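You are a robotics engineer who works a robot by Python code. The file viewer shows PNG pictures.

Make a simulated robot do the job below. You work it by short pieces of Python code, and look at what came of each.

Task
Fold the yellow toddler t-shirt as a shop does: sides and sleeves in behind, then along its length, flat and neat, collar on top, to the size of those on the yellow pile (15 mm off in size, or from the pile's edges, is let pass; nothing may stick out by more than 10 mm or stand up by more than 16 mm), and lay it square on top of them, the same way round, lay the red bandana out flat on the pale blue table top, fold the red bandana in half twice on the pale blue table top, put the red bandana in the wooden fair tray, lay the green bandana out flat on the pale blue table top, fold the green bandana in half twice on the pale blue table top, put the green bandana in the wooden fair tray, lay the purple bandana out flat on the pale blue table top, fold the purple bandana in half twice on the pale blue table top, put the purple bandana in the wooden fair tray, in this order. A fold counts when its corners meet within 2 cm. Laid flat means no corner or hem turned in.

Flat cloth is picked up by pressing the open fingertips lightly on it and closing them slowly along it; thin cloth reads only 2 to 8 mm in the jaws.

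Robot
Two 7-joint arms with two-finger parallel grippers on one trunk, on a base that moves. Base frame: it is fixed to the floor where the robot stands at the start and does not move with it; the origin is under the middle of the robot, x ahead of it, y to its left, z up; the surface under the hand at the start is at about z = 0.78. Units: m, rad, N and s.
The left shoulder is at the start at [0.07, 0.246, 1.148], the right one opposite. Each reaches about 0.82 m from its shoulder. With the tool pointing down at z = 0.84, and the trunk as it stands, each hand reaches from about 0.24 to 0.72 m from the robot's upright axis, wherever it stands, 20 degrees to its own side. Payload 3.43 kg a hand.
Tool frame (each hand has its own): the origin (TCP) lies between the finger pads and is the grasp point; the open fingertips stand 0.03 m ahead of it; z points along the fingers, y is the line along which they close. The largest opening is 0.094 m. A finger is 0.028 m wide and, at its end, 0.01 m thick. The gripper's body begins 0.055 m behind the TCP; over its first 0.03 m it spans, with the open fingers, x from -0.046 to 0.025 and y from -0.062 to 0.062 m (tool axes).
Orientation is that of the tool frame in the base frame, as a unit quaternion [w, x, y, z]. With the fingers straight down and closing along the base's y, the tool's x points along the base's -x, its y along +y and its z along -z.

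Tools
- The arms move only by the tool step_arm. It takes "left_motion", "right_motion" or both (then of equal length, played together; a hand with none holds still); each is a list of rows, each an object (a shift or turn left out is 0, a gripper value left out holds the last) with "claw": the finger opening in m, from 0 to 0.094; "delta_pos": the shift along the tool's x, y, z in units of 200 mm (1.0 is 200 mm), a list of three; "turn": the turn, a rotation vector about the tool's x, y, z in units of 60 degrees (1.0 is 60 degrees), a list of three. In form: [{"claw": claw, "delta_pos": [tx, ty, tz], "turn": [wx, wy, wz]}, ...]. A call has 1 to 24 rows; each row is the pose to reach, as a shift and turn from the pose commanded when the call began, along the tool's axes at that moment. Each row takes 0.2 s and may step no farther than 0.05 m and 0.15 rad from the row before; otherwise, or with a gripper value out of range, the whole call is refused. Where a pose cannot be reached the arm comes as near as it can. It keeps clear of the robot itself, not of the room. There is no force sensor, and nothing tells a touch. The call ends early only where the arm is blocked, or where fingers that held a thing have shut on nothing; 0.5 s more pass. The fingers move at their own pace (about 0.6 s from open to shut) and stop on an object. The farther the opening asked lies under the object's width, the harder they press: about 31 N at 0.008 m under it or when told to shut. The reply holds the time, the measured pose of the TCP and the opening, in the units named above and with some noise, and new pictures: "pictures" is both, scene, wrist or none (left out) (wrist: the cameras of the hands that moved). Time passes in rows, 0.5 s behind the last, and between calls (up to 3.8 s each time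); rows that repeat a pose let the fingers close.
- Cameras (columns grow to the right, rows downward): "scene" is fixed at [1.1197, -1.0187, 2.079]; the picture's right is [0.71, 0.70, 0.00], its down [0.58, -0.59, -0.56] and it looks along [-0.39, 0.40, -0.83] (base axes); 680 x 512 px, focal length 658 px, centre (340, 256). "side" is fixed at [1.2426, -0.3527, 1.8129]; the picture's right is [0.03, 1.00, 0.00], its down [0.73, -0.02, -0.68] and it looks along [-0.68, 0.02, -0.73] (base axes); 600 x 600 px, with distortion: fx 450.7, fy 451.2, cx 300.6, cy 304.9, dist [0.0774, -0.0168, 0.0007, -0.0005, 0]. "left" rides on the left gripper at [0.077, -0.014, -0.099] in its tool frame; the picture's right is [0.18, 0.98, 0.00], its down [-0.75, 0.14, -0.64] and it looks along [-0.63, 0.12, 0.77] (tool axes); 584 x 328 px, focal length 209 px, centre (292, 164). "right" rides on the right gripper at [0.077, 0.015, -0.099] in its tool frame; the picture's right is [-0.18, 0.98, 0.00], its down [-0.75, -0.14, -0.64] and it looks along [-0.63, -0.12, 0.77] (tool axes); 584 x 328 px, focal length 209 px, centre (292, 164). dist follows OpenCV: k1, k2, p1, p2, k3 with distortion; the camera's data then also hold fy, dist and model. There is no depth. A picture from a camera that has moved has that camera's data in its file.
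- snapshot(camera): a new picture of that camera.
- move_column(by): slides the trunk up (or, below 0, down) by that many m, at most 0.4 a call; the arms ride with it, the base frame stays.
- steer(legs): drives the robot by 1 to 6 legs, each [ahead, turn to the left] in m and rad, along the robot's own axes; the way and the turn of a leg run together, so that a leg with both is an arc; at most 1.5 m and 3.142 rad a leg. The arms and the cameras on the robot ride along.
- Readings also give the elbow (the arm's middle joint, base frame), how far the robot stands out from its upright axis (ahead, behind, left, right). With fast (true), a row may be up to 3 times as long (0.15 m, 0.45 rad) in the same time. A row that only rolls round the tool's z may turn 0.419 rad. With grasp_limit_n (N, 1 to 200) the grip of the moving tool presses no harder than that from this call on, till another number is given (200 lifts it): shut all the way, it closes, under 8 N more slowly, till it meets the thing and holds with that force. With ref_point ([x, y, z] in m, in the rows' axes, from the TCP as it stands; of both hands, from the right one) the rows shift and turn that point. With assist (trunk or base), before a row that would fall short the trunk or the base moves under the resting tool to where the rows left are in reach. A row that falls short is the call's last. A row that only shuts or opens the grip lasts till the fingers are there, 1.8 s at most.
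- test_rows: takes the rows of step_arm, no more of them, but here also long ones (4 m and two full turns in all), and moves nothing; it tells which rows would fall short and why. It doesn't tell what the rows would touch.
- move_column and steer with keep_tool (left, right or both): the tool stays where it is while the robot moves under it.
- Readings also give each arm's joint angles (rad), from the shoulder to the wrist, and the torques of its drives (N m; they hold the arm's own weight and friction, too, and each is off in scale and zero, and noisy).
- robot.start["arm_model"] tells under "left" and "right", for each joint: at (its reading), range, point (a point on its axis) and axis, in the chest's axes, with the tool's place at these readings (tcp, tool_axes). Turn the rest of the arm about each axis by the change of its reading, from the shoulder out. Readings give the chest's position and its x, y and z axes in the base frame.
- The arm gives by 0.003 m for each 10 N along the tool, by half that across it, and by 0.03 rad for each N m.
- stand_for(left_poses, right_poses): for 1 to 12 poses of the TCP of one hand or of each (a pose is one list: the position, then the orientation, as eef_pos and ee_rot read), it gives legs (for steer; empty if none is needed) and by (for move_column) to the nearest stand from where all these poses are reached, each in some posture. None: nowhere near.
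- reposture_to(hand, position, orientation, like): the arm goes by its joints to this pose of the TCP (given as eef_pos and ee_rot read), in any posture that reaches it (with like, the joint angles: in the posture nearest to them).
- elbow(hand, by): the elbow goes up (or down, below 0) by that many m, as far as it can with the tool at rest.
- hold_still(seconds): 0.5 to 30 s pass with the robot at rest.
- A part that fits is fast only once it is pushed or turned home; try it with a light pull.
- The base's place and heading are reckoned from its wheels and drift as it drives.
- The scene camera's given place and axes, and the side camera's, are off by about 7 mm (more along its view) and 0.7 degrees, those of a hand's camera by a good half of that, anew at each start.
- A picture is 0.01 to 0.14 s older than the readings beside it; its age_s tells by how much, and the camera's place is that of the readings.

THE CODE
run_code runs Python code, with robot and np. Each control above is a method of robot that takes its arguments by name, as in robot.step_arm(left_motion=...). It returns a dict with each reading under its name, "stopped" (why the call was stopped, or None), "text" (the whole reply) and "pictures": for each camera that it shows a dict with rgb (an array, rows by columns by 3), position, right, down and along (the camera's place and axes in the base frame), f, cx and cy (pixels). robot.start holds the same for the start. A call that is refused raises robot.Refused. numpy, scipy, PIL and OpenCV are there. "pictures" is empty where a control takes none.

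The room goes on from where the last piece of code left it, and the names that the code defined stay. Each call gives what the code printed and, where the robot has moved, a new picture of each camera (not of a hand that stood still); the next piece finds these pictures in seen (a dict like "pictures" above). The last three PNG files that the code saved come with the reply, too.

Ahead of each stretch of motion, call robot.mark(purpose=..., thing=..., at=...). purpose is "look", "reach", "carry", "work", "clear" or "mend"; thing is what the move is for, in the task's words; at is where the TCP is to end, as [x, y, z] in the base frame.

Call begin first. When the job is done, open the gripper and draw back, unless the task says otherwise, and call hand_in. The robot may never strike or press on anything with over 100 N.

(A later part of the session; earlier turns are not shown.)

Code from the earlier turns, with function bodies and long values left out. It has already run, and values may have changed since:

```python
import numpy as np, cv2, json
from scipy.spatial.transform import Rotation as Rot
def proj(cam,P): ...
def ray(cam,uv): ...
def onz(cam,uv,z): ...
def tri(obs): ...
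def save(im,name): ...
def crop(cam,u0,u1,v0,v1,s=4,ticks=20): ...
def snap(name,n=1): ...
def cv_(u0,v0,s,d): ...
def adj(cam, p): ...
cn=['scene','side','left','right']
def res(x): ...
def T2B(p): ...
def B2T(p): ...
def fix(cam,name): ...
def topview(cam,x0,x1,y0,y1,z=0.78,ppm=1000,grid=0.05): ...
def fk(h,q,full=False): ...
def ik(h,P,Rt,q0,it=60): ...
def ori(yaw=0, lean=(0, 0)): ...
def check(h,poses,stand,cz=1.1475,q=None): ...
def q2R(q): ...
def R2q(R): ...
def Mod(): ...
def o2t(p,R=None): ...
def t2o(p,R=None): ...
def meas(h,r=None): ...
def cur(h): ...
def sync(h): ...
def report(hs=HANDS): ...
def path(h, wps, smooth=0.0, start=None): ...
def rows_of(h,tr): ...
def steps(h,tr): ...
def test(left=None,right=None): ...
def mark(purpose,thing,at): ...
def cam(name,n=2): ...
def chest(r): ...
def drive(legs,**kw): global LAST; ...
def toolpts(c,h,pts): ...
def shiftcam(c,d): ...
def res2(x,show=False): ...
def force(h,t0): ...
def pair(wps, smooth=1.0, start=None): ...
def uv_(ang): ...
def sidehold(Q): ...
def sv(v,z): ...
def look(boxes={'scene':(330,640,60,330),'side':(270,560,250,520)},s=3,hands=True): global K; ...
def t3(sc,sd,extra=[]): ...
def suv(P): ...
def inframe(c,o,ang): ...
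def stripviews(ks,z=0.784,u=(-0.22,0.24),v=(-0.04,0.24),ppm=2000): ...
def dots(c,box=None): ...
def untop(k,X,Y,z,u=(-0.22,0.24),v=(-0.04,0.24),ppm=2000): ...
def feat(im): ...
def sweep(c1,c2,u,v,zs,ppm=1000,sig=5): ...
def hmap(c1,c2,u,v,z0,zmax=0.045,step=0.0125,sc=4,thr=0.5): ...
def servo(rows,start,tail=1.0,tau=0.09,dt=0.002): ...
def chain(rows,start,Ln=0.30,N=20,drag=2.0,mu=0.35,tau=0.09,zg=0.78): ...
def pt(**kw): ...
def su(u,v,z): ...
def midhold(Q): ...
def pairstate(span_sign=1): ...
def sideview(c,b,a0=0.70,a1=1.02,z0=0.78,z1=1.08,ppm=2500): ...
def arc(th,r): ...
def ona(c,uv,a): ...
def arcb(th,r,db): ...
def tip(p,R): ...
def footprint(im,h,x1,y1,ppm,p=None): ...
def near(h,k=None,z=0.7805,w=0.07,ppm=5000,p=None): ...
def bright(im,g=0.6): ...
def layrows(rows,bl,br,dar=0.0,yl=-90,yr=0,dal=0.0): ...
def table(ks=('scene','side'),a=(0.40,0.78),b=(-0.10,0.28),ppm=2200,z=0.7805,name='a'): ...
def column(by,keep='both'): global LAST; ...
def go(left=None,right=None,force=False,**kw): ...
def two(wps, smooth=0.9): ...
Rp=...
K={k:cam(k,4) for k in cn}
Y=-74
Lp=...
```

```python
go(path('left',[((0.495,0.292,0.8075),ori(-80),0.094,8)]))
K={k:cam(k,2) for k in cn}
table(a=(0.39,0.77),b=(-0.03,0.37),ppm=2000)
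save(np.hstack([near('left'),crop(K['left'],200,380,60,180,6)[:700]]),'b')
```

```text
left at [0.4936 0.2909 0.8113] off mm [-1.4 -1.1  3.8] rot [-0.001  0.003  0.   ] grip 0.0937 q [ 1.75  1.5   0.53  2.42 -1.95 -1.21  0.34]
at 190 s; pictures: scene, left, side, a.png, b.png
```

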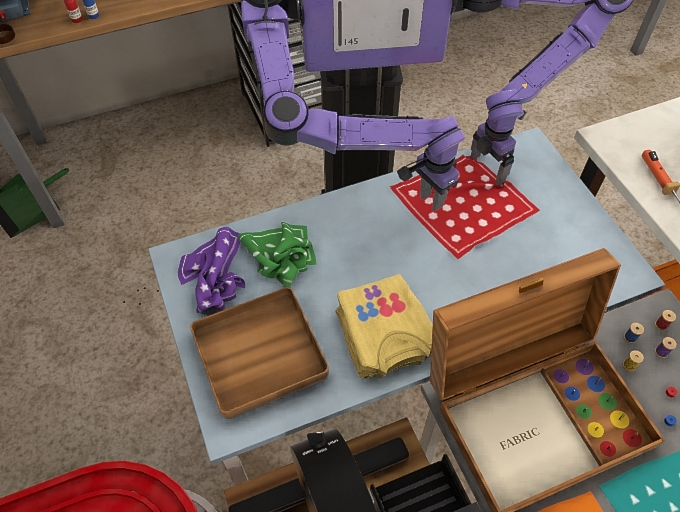

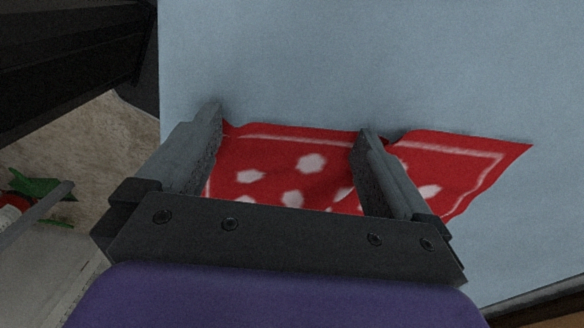

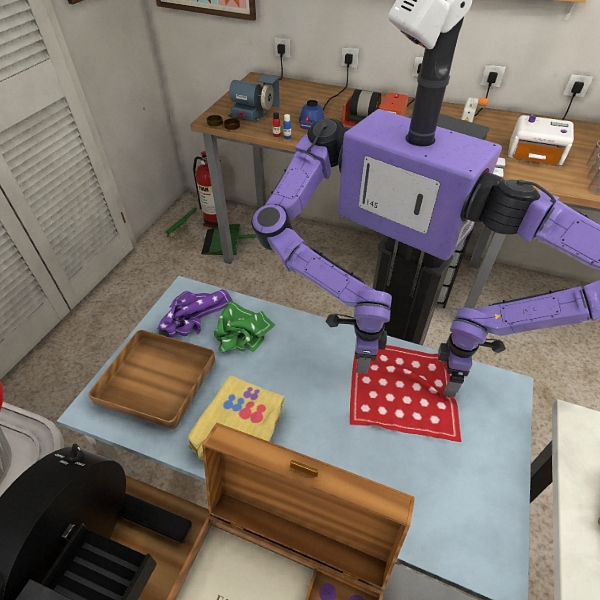

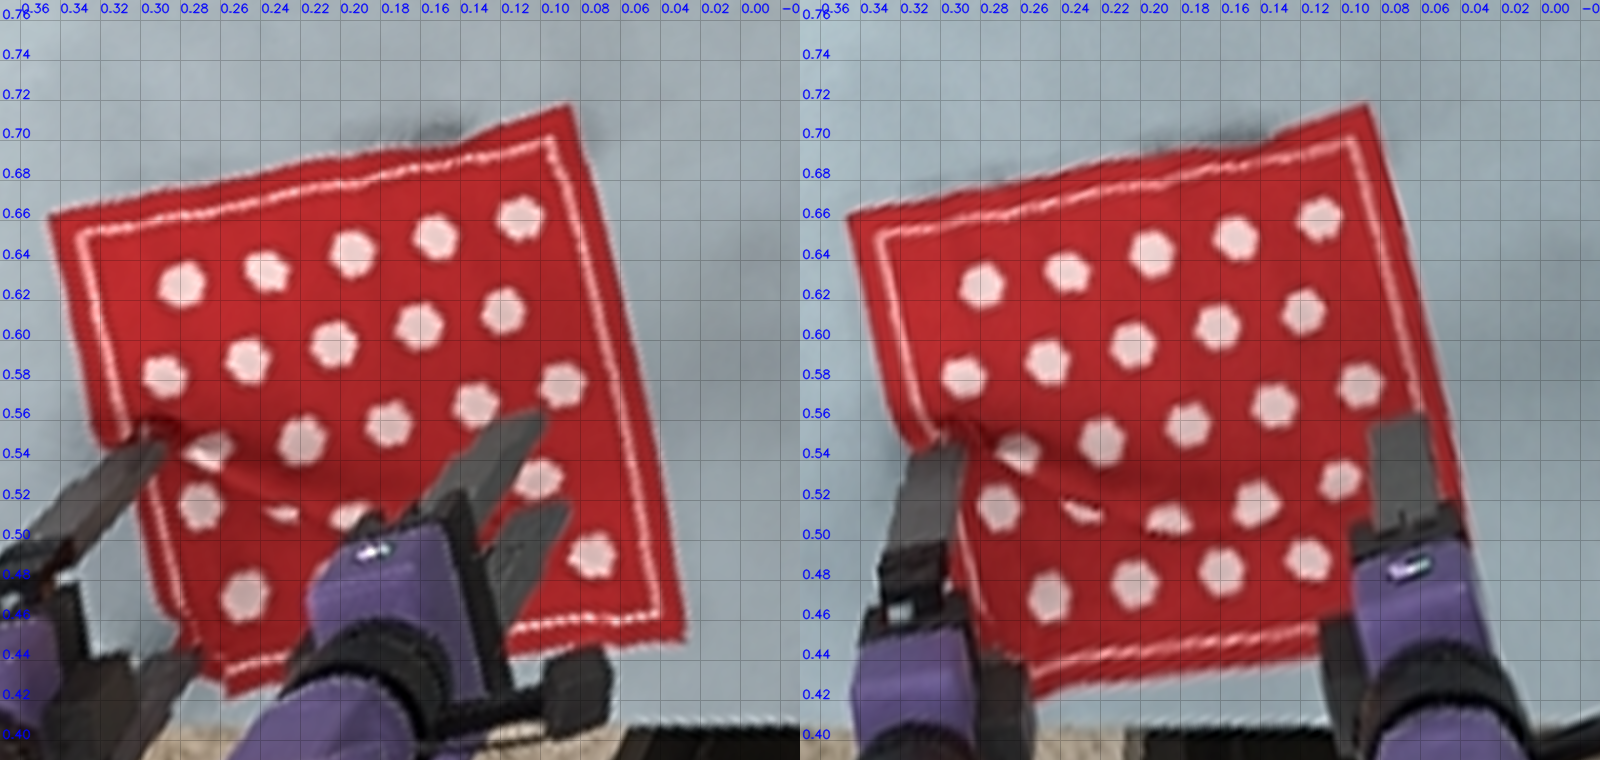

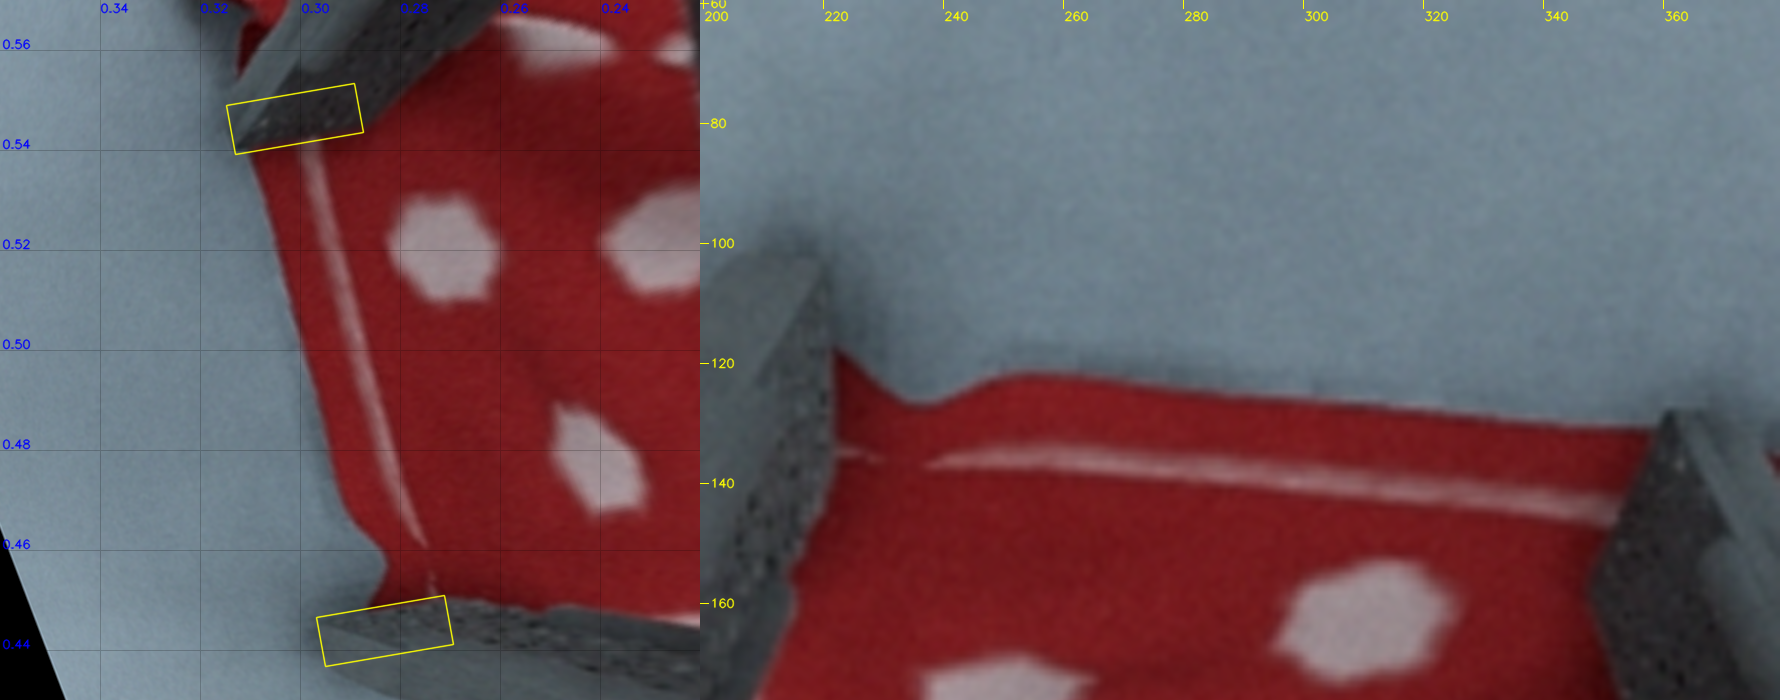

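```python
go(path('left',[((0.50,0.292,0.835),None,0.094,2),((0.535,0.30,0.858),ori(-78),0.07,2),((0.565,0.308,0.858),ori(-77),0.058,2)],0.6))
K={k:cam(k,2) for k in cn}
table(('side','left'),a=(0.39,0.77),b=(-0.03,0.37),ppm=2000)
save(np.hstack([near('left'),crop(K['left'],90,430,40,180,3)[:700].repeat(2,0)[:700]]),'b')
```

```text
left at [0.5655 0.309  0.8588] off mm [0.5 1.  0.8] rot [-0.001  0.003 -0.004] grip 0.0577 q [ 1.91  1.59  0.66  2.34 -1.6  -1.39  0.16]
at 192 s; pictures: scene, left, side, a.png, b.png
```

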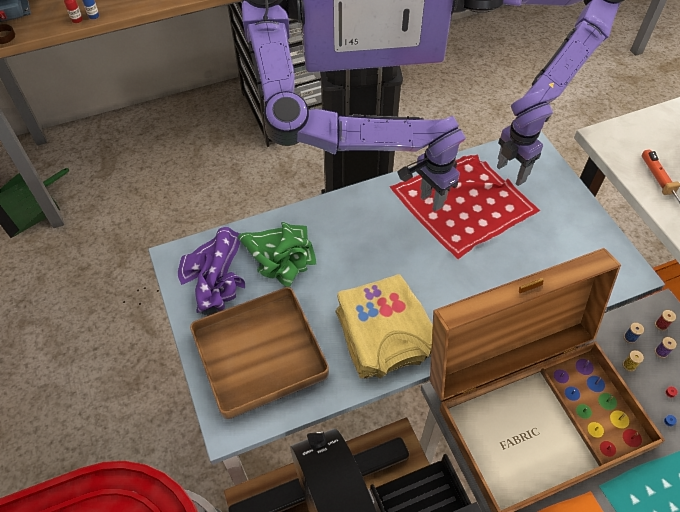

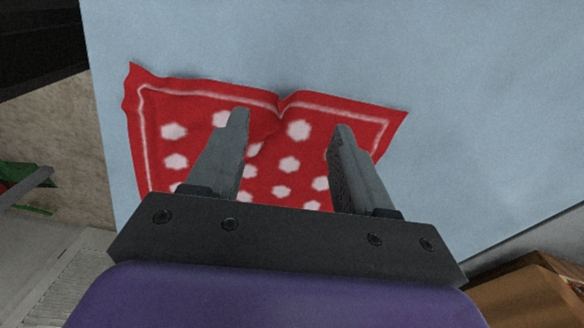

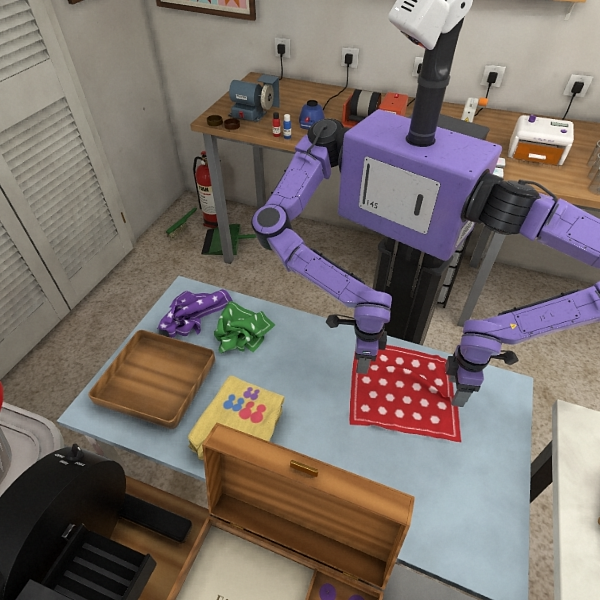

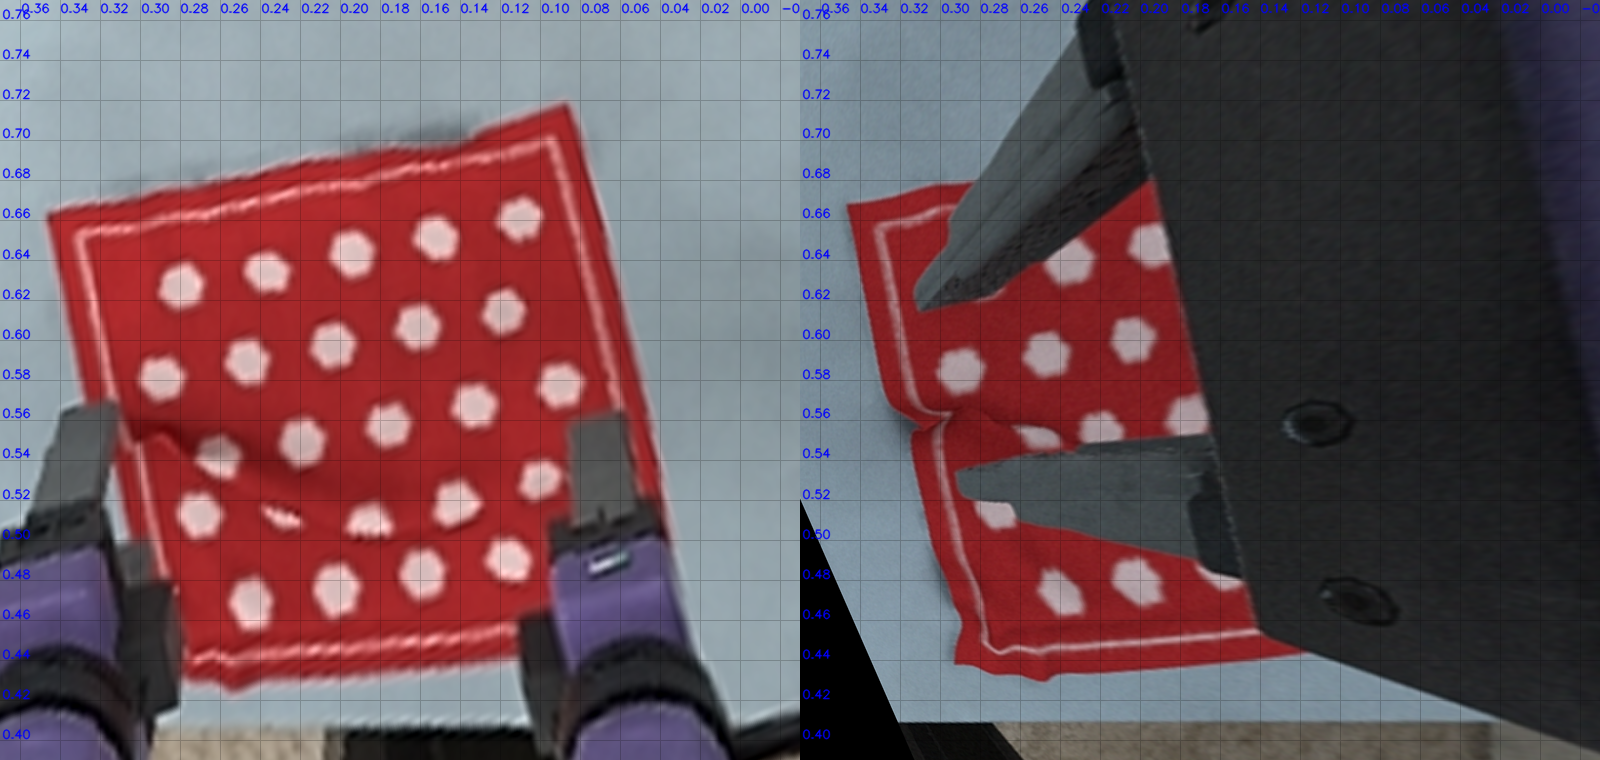

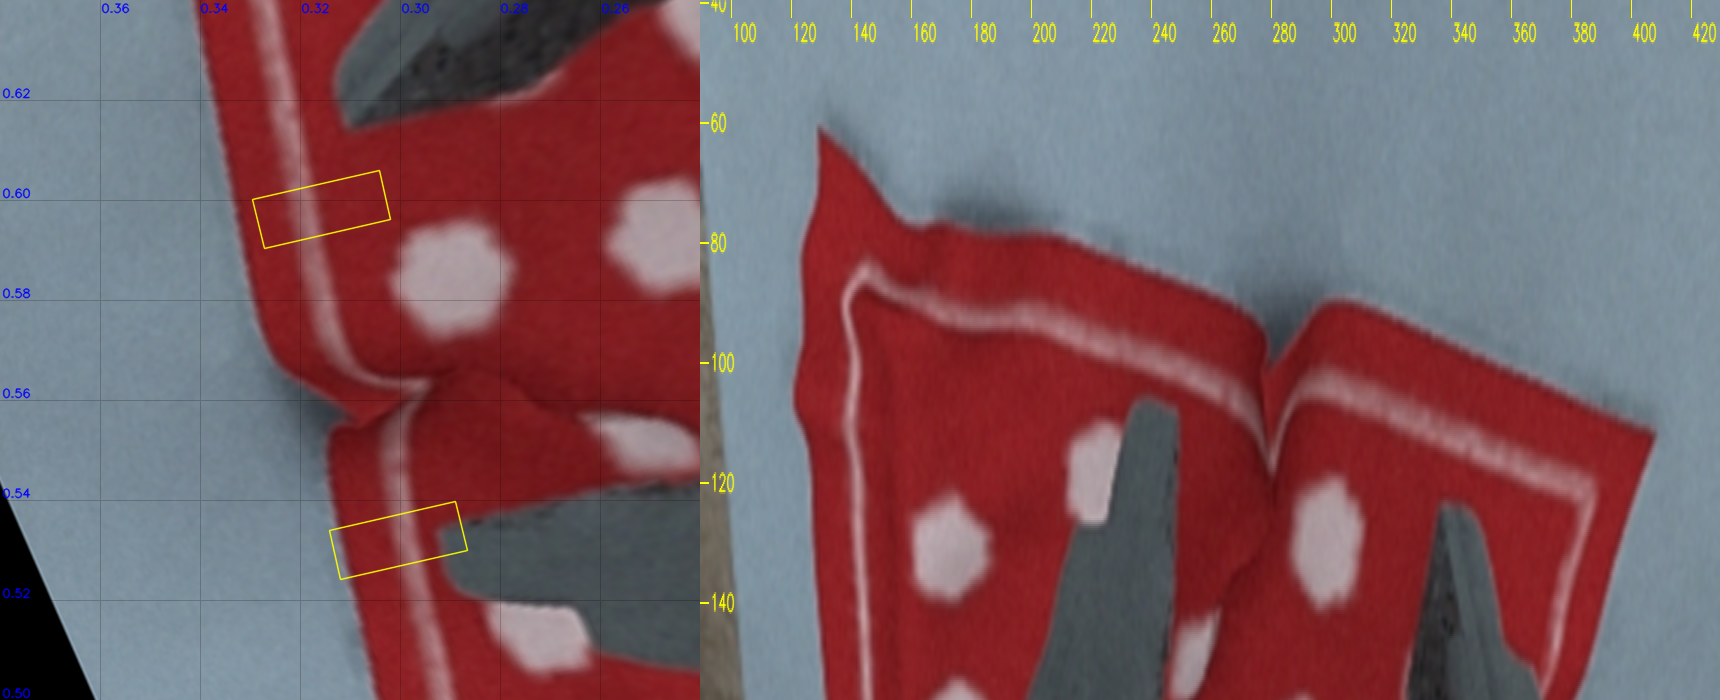

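```python
mark('work','red bandana',(0.675,0.318,0.808))
go(path('left',[((0.626,0.321,0.828),ori(-78),0.045,3),((0.628,0.322,0.808),None,None,2),(None,None,None,1),((0.676,0.318,0.808),ori(-85),None,6)]))
K={k:cam(k,2) for k in cn}
table(('side','scene'),a=(0.39,0.77),b=(-0.03,0.37),ppm=2000)
```

```text
left at [0.6752 0.3185 0.8111] off mm [-0.8  0.5  3.1] rot [0.    0.    0.005] grip 0.0447 q [ 1.78  1.2   0.7   1.86 -1.42 -1.06 -0.24]
at 195 s; pictures: scene, left, side, a.png
```

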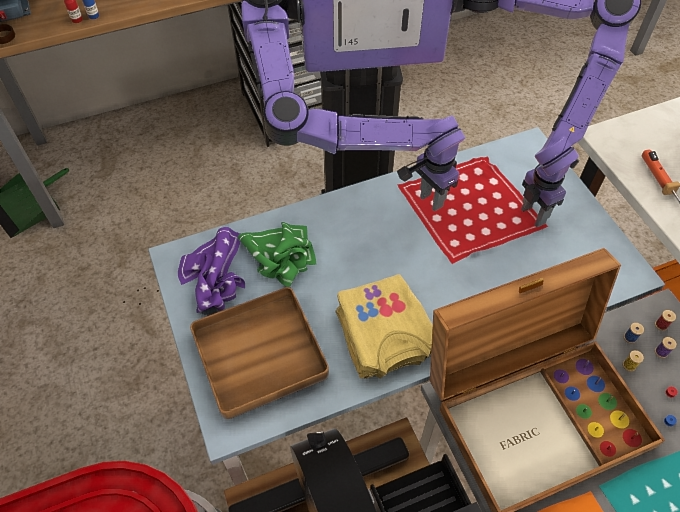

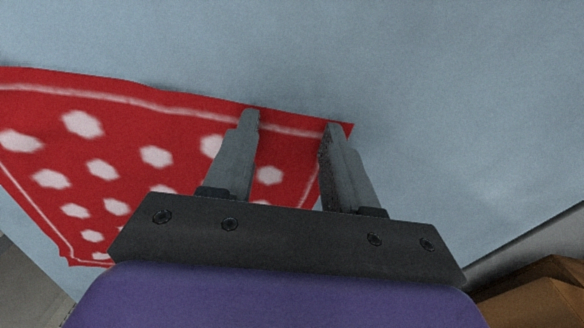

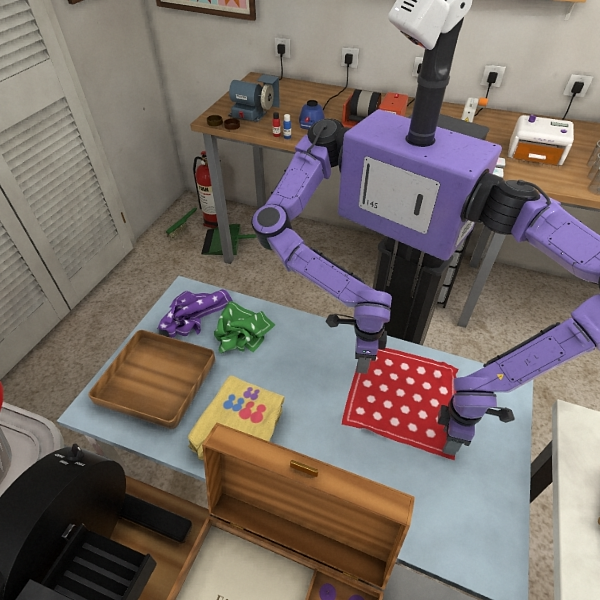

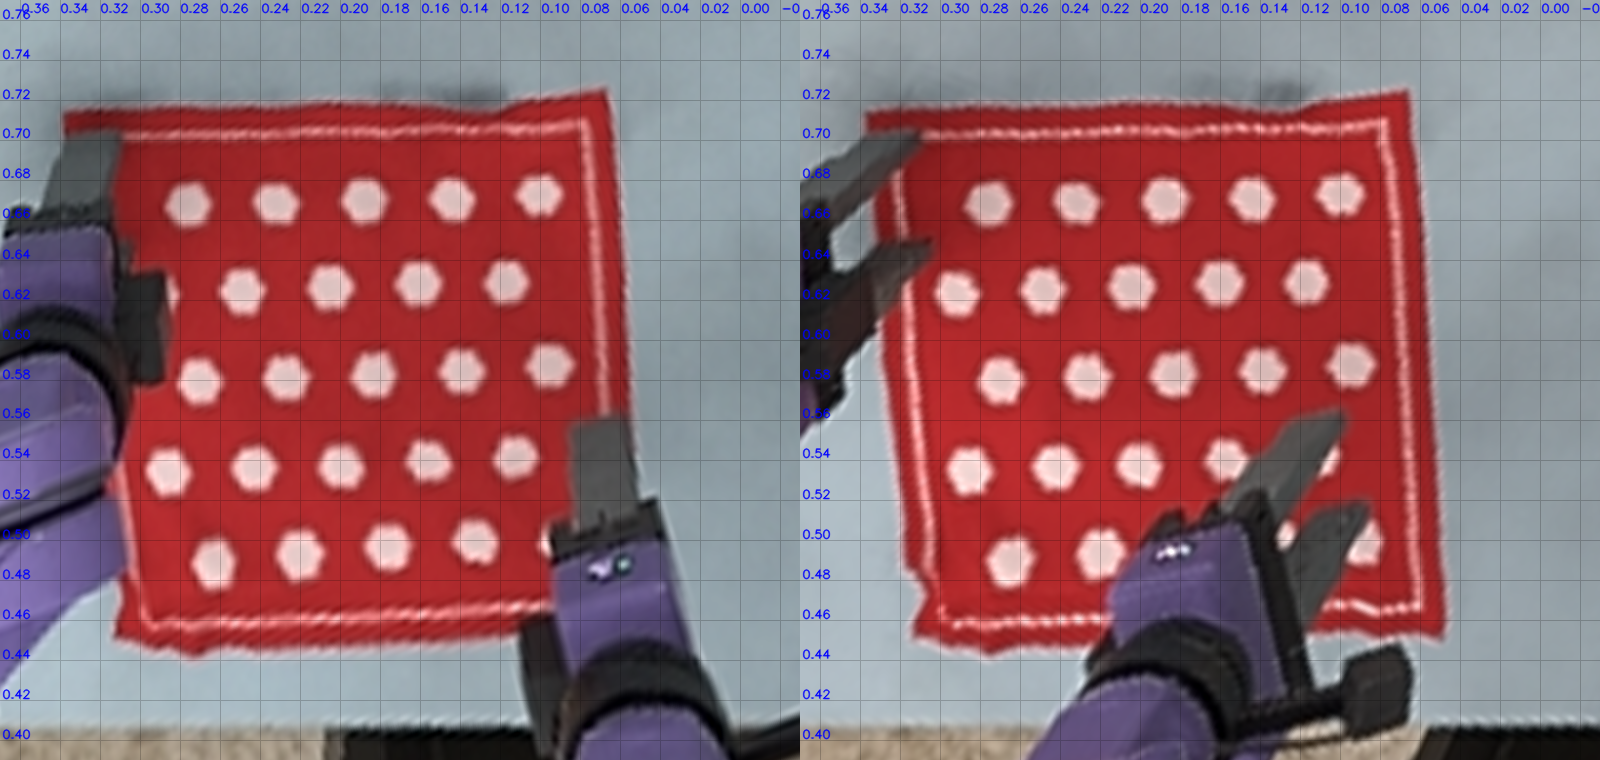

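```python
def mh(Q,splay=0):
    L=[];R=[]
    for q in Q:
        q=np.array(q,float);u,v=uv_(q[3]);Tl=Rot.from_rotvec(-v*np.radians(q[5])).as_matrix();sp=q[7] if len(q)>7 else splay
        Rl=Tl@Rot.from_rotvec(-u*np.radians(sp)).as_matrix()@ori(q[3]-90);Rr=Tl@Rot.from_rotvec(u*np.radians(sp)).as_matrix()@ori(q[3]+90)
        L.append((tip(q[:3]+v*q[4]/2,Rl),Rl,q[6]));R.append((tip(q[:3]-v*q[4]/2,Rr),Rr,q[6]))
    return L,R
def tst(LR):
    return robot.test_rows(left_motion=rows_of('left',LR[0]),right_motion=rows_of('right',LR[1]))['text']
print(mh([(0.6,0.15,0.78,0,0.125,0,0.03)],5)[0][0][1][:,2], uv_(30))
f1=[(0.583,0.19,0.84,2,0.2415,0,0.034),(0.583,0.19,0.778,2,0.2415,0,0.034),(0.66,0.17,0.89,2,0.2415,5,0),(0.74,0.15,0.92,0,0.2415,20,0),(0.66,0.15,0.85,0,0.2415,35,0),(0.585,0.15,0.792,0,0.2415,46,0),(0.55,0.15,0.83,0,0.2415,46,0.018)]
print(tst(mh(f1)))
for ph in(-88,-60,88):
  for sp in (0,3,6):
    f2=[(0.62,0.15,0.85,ph/2,0.2,0,0.034),(0.65,0.15,0.83,ph,0.122,0,0.034),(0.65,0.15,0.778,ph,0.122,0,0.034),(0.65,0.15,0.92,ph,0.122,0,0.0)]
    print(ph,sp,tst(mh(f2,sp))[:330])
```

```text
[ 0.         -0.08715574 -0.9961947 ] (array([0.8660254, 0.5      , 0.       ]), array([-0.5      ,  0.8660254,  0.       ]))
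left hand would fall short: row 7 (row 7: joint 4 at its end (1 is at the shoulder); short by 0.015 m and 0.0 rad; the last pose is in reach with the trunk moved by 0.05 m; with assist the robot looks for a place from which the rows are in reach)
-88 0 every row is in reach
-88 3 every row is in reach
-88 6 every row is in reach
-60 0 every row is in reach
-60 3 every row is in reach
-60 6 every row is in reach
88 0 right hand would fall short: row 2, 3, 4 (row 2: the arm would meet the robot's body; short by 0.052 m and 0.524 rad; no clear posture reaches the last pose from here; it does with the base 0.1 m ahead and 0.0 to the left; it does with the tool turned by [0.175, -0.489, 0.0] rad about the base axes; with assist the robot looks f
88 3 right hand would fall short: row 2, 3, 4 (row 2: the arm would meet the robot's body; short by 0.057 m and 0.559 rad; no clear posture reaches the last pose from here; it does with the base 0.1 m ahead and 0.0 to the left; it does with the tool turned by [0.175, -0.489, -0.017] rad about the base axes; with assist the robot look
88 6 right hand would fall short: row 2, 3, 4 (row 2: the arm would meet the robot's body; short by 0.061 m and 0.593 rad; no clear posture reaches the last pose from here; it does with the base 0.2 m ahead and 0.0 to the left; it does with the tool turned by [0.175, -0.489, -0.035] rad about the base axes; with assist the robot look
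at 195 s; pictures: scene, side
```

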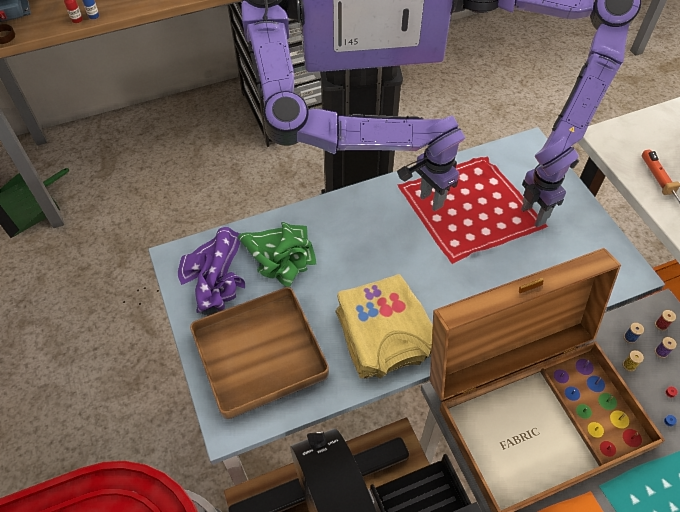

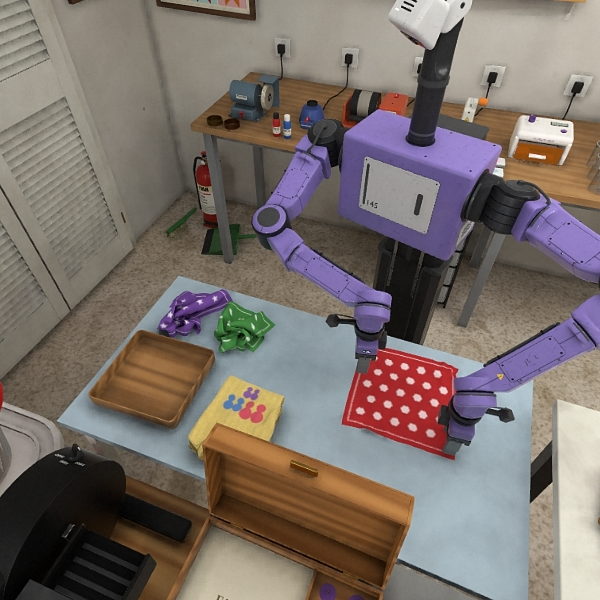

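```python
mark('reach','red bandana',(0.583,0.19,0.81))
Lp=path('left',[((0.672,0.318,0.835),None,None,2),((0.62,0.315,0.865),ori(-86),0.036,2),((0.578,0.312,0.86),ori(-86),0.036,2)],0.6)
Rp=path('right',[((0.587,0.0705,0.86),ori(93),0.036,6)])
go(Lp,Rp)
robot.hold_still(seconds=1.0)
K={k:cam(k,2) for k in cn}
table(('left','right'),a=(0.41,0.77),b=(0.0,0.38),ppm=2100)
save(np.hstack([near('left'),near('right')]),'b')
```

```text
left at [0.5783 0.3129 0.8607] off mm [0.3 0.9 0.7] rot [ 0.001 -0.003 -0.001] grip 0.036 q [ 1.97  1.58  0.61  2.3  -1.57 -1.38 -0.03]
right at [0.5868 0.0706 0.8607] off mm [-0.2  0.1  0.7] rot [-0.     0.007 -0.003] grip 0.0365 q [ 1.18  0.01  1.51  1.45 -1.4  -1.77  0.12]
at 198 s; pictures: scene, right, left, side, a.png, b.png
```

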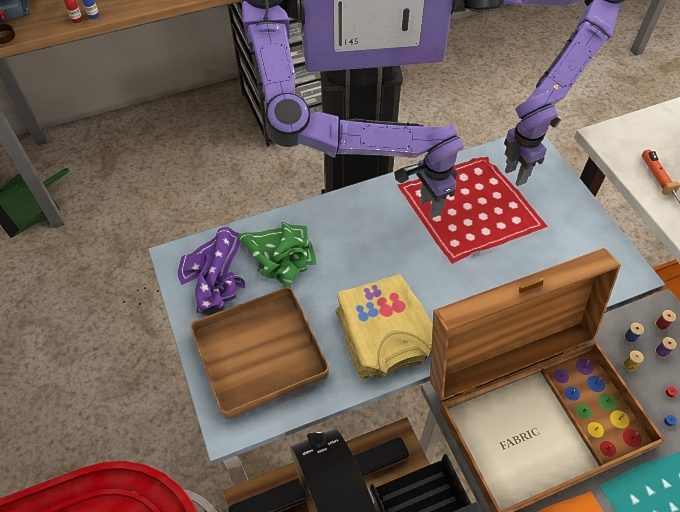

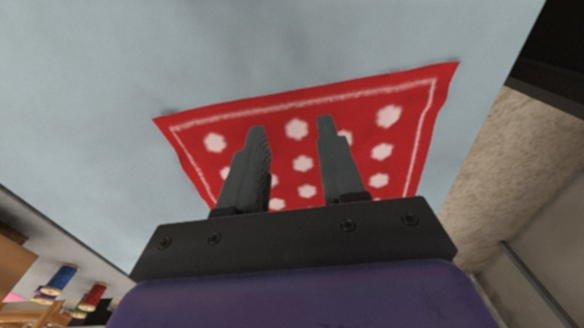

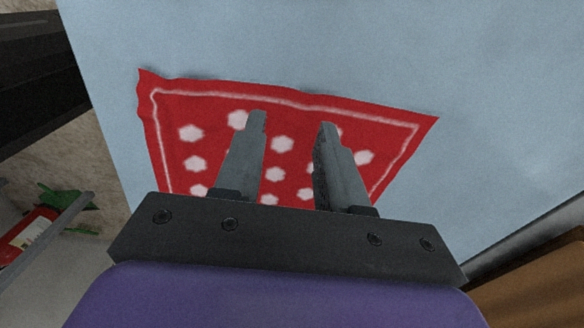

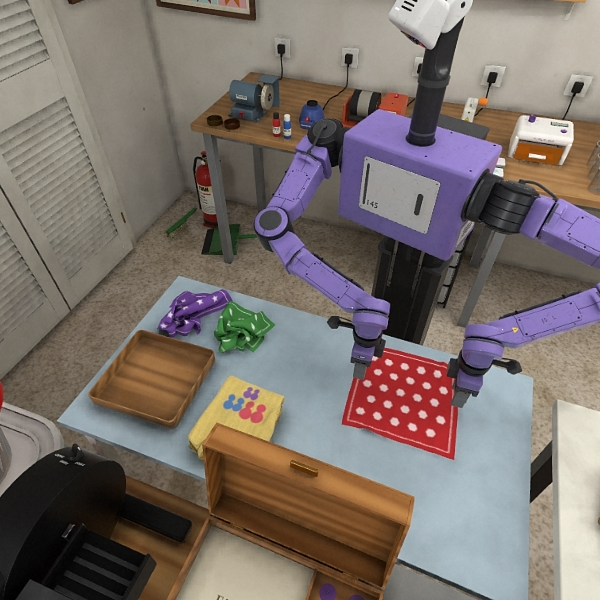

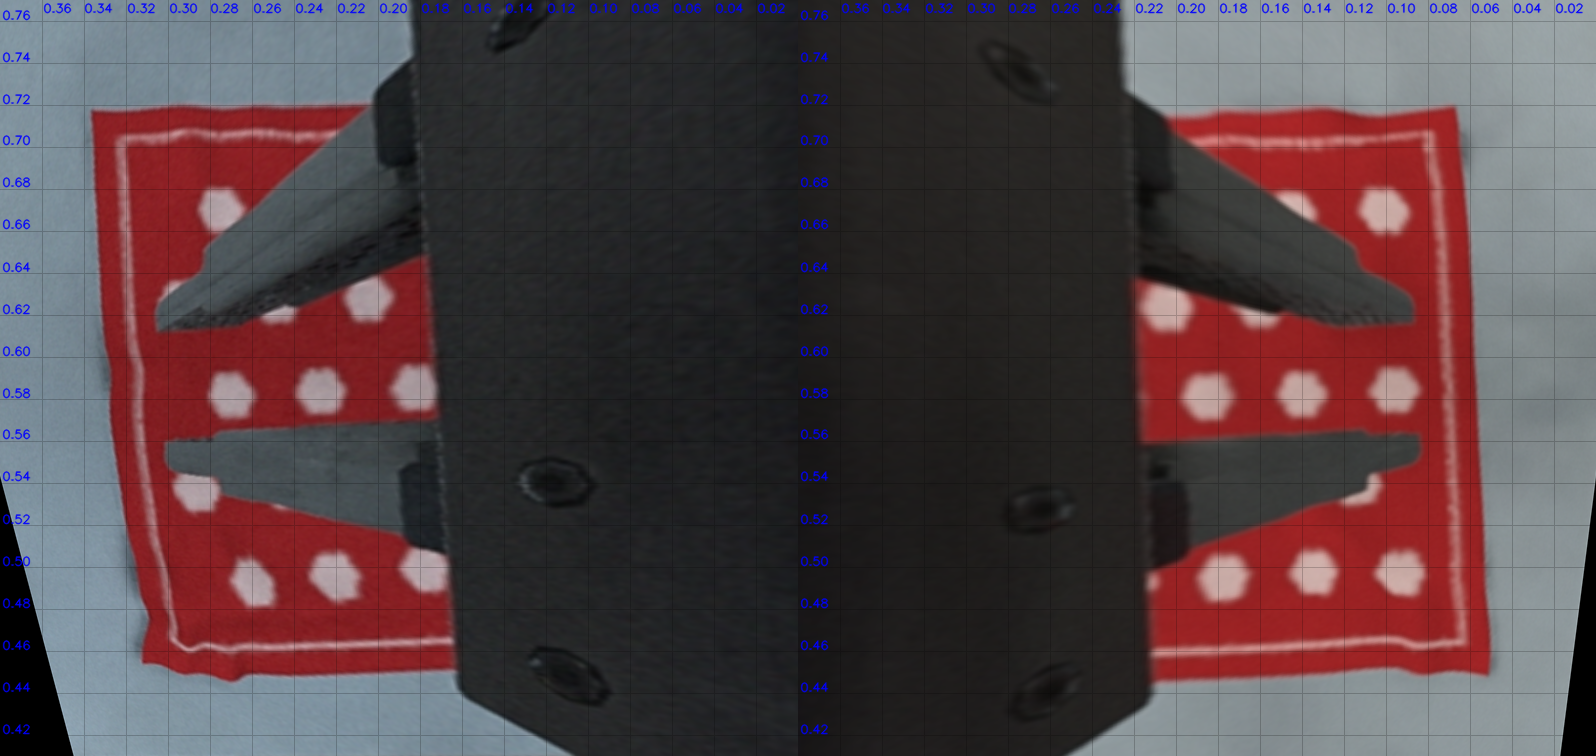

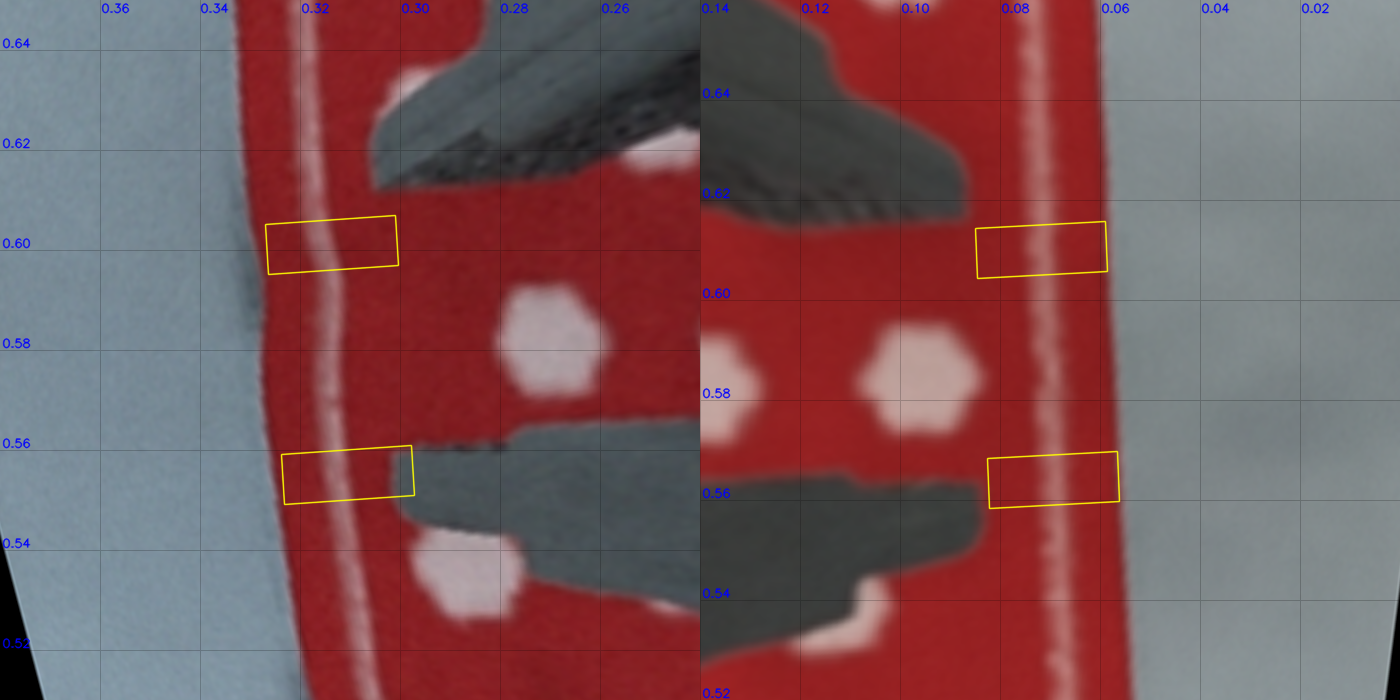

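```python
def pinch(h,p,R=None,c=None,n=7,pre=2):
    p=np.array(p,float)
    return path(h,[((p[0],p[1],p[2]+0.012),R,c,pre),(p,None,None,2),(None,None,None,1),(None,None,0.0,n)])
mark('work','red bandana',(0.583,0.19,0.8075))
go(pinch('left',(0.5803,0.3135,0.8074),ori(-88)),pinch('right',(0.5855,0.0700,0.8074),ori(92)))
K={k:cam(k,2) for k in cn}
table(('scene','side'),a=(0.41,0.77),b=(0.0,0.38),ppm=2100)
save(np.hstack([cv2.resize(K[k]['rgb'],None,fx=1.5,fy=1.5,interpolation=cv2.INTER_CUBIC) for k in ('left','right')]),'b')
```

```text
left at [0.5794 0.3133 0.8111] off mm [-0.9 -0.2  3.7] rot [ 0.006 -0.002 -0.004] grip 0.002 q [ 1.87  1.4   0.55  2.19 -1.7  -1.13 -0.06]
right at [0.5848 0.0699 0.8099] off mm [-0.7 -0.1  2.5] rot [ 0.     0.    -0.002] grip 0.002 q [ 1.1  -0.01  1.46  1.36 -1.51 -1.66  0.05]
at 201 s; pictures: scene, right, left, side, a.png, b.png
```

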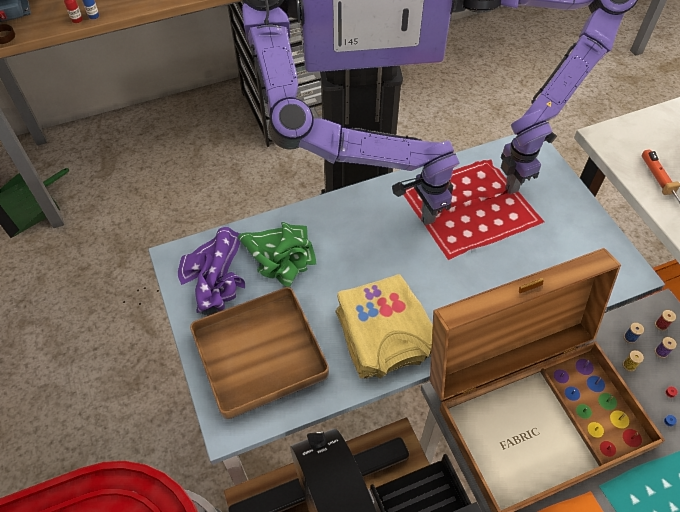

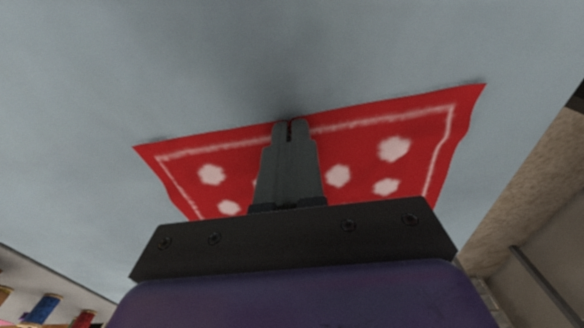

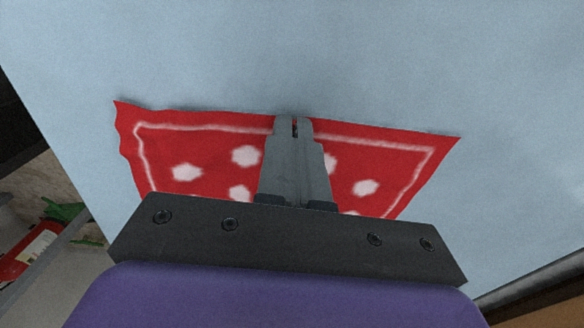

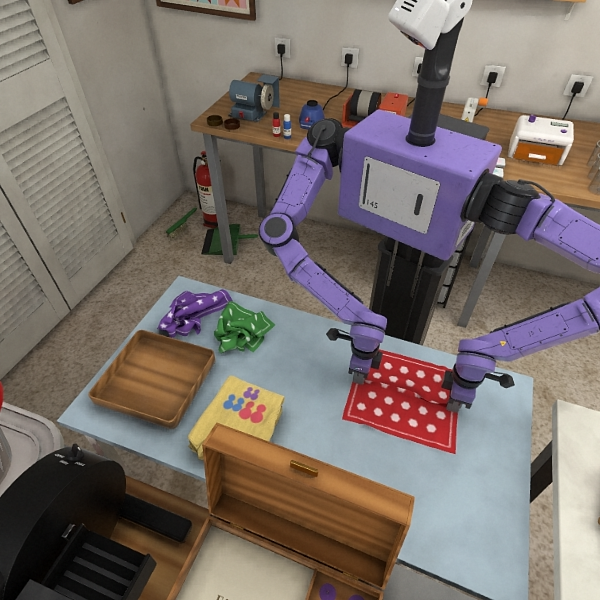

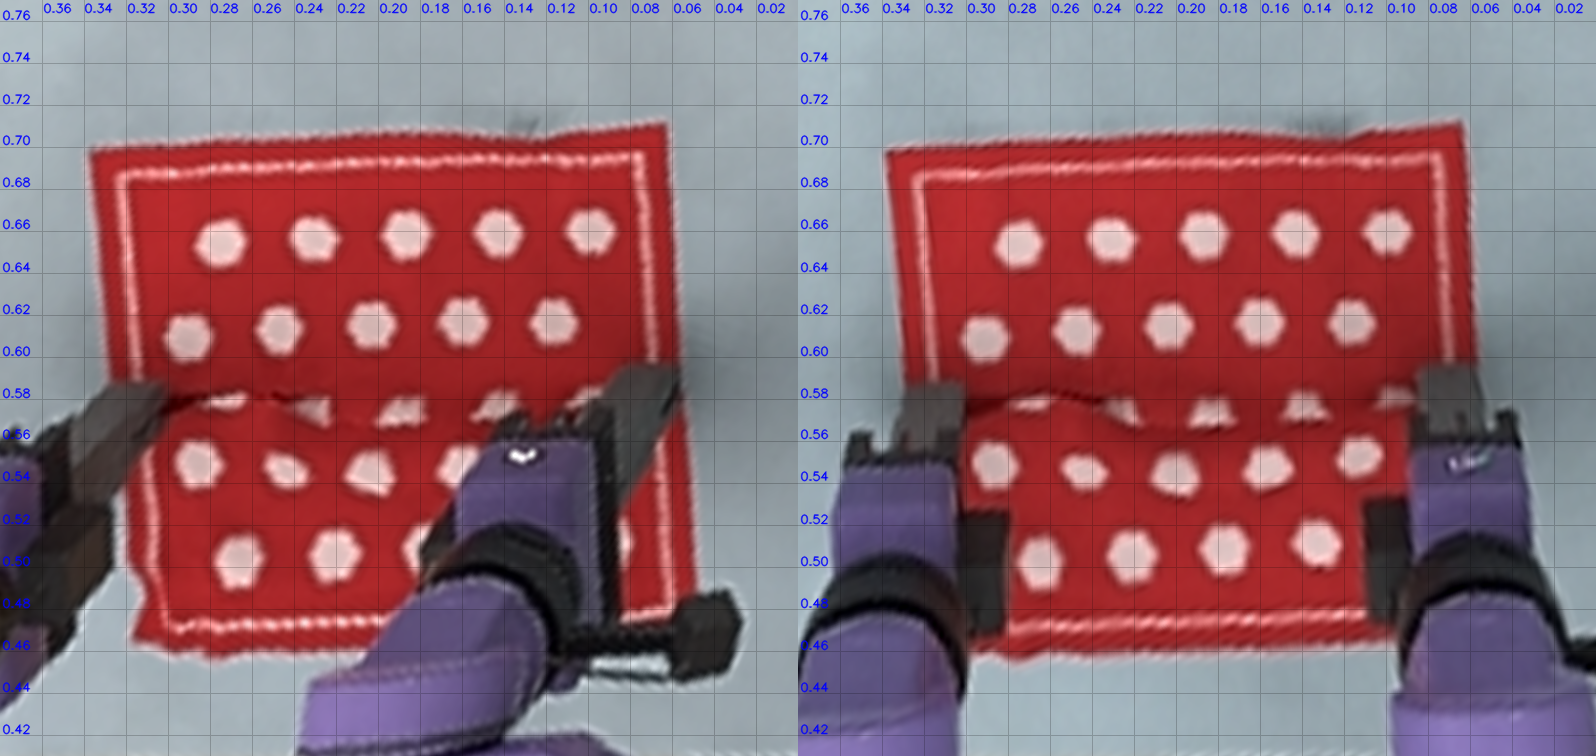

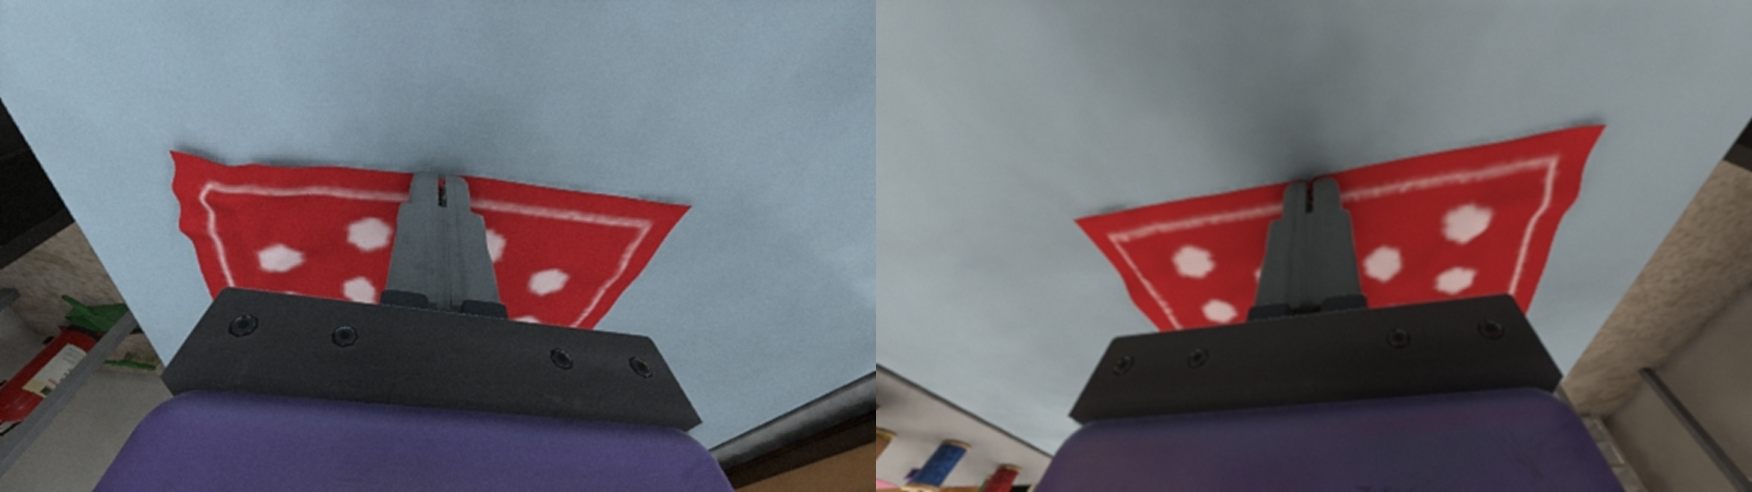

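```python
PS=[0.5829,0.1918,0.7774,1.3,0.2435,0,0.0]
mark('work','red bandana',(0.735,0.16,0.955))
Q=pair([((0.585,0.191,0.82),1.5,0.2435,0,0,3),((0.60,0.188,0.895),3,0.2435,0,0,4),((0.65,0.18,0.928),8,0.2435,3,0,3),((0.728,0.172,0.922),14,0.2435,12,0,5)],0.8)
go(*mh(Q));PS=Q[-1]
K={k:cam(k,1) for k in cn}
save(np.hstack([crop(K['scene'],400,600,120,300,4),crop(K['side'],300,500,310,490,4)]),'a')
save(np.hstack([cv2.resize(K[k]['rgb'],None,fx=1.5,fy=1.5,interpolation=cv2.INTER_CUBIC) for k in ('left','right')]),'b')
```

```text
left at [0.6926 0.2889 0.9522] off mm [0.1 0.3 0.9] rot [ 0.001 -0.004 -0.001] grip 0.002 q [ 2.08  1.36  0.82  2.15 -1.41 -1.48  0.2 ]
right at [0.751  0.0519 0.9519] off mm [-0.4 -0.5  0.6] rot [-0.002 -0.002 -0.007] grip 0.002 q [ 1.33 -0.17  1.72  0.92 -1.48 -1.68 -0.49]
at 205 s; pictures: scene, right, left, side, a.png, b.png
```

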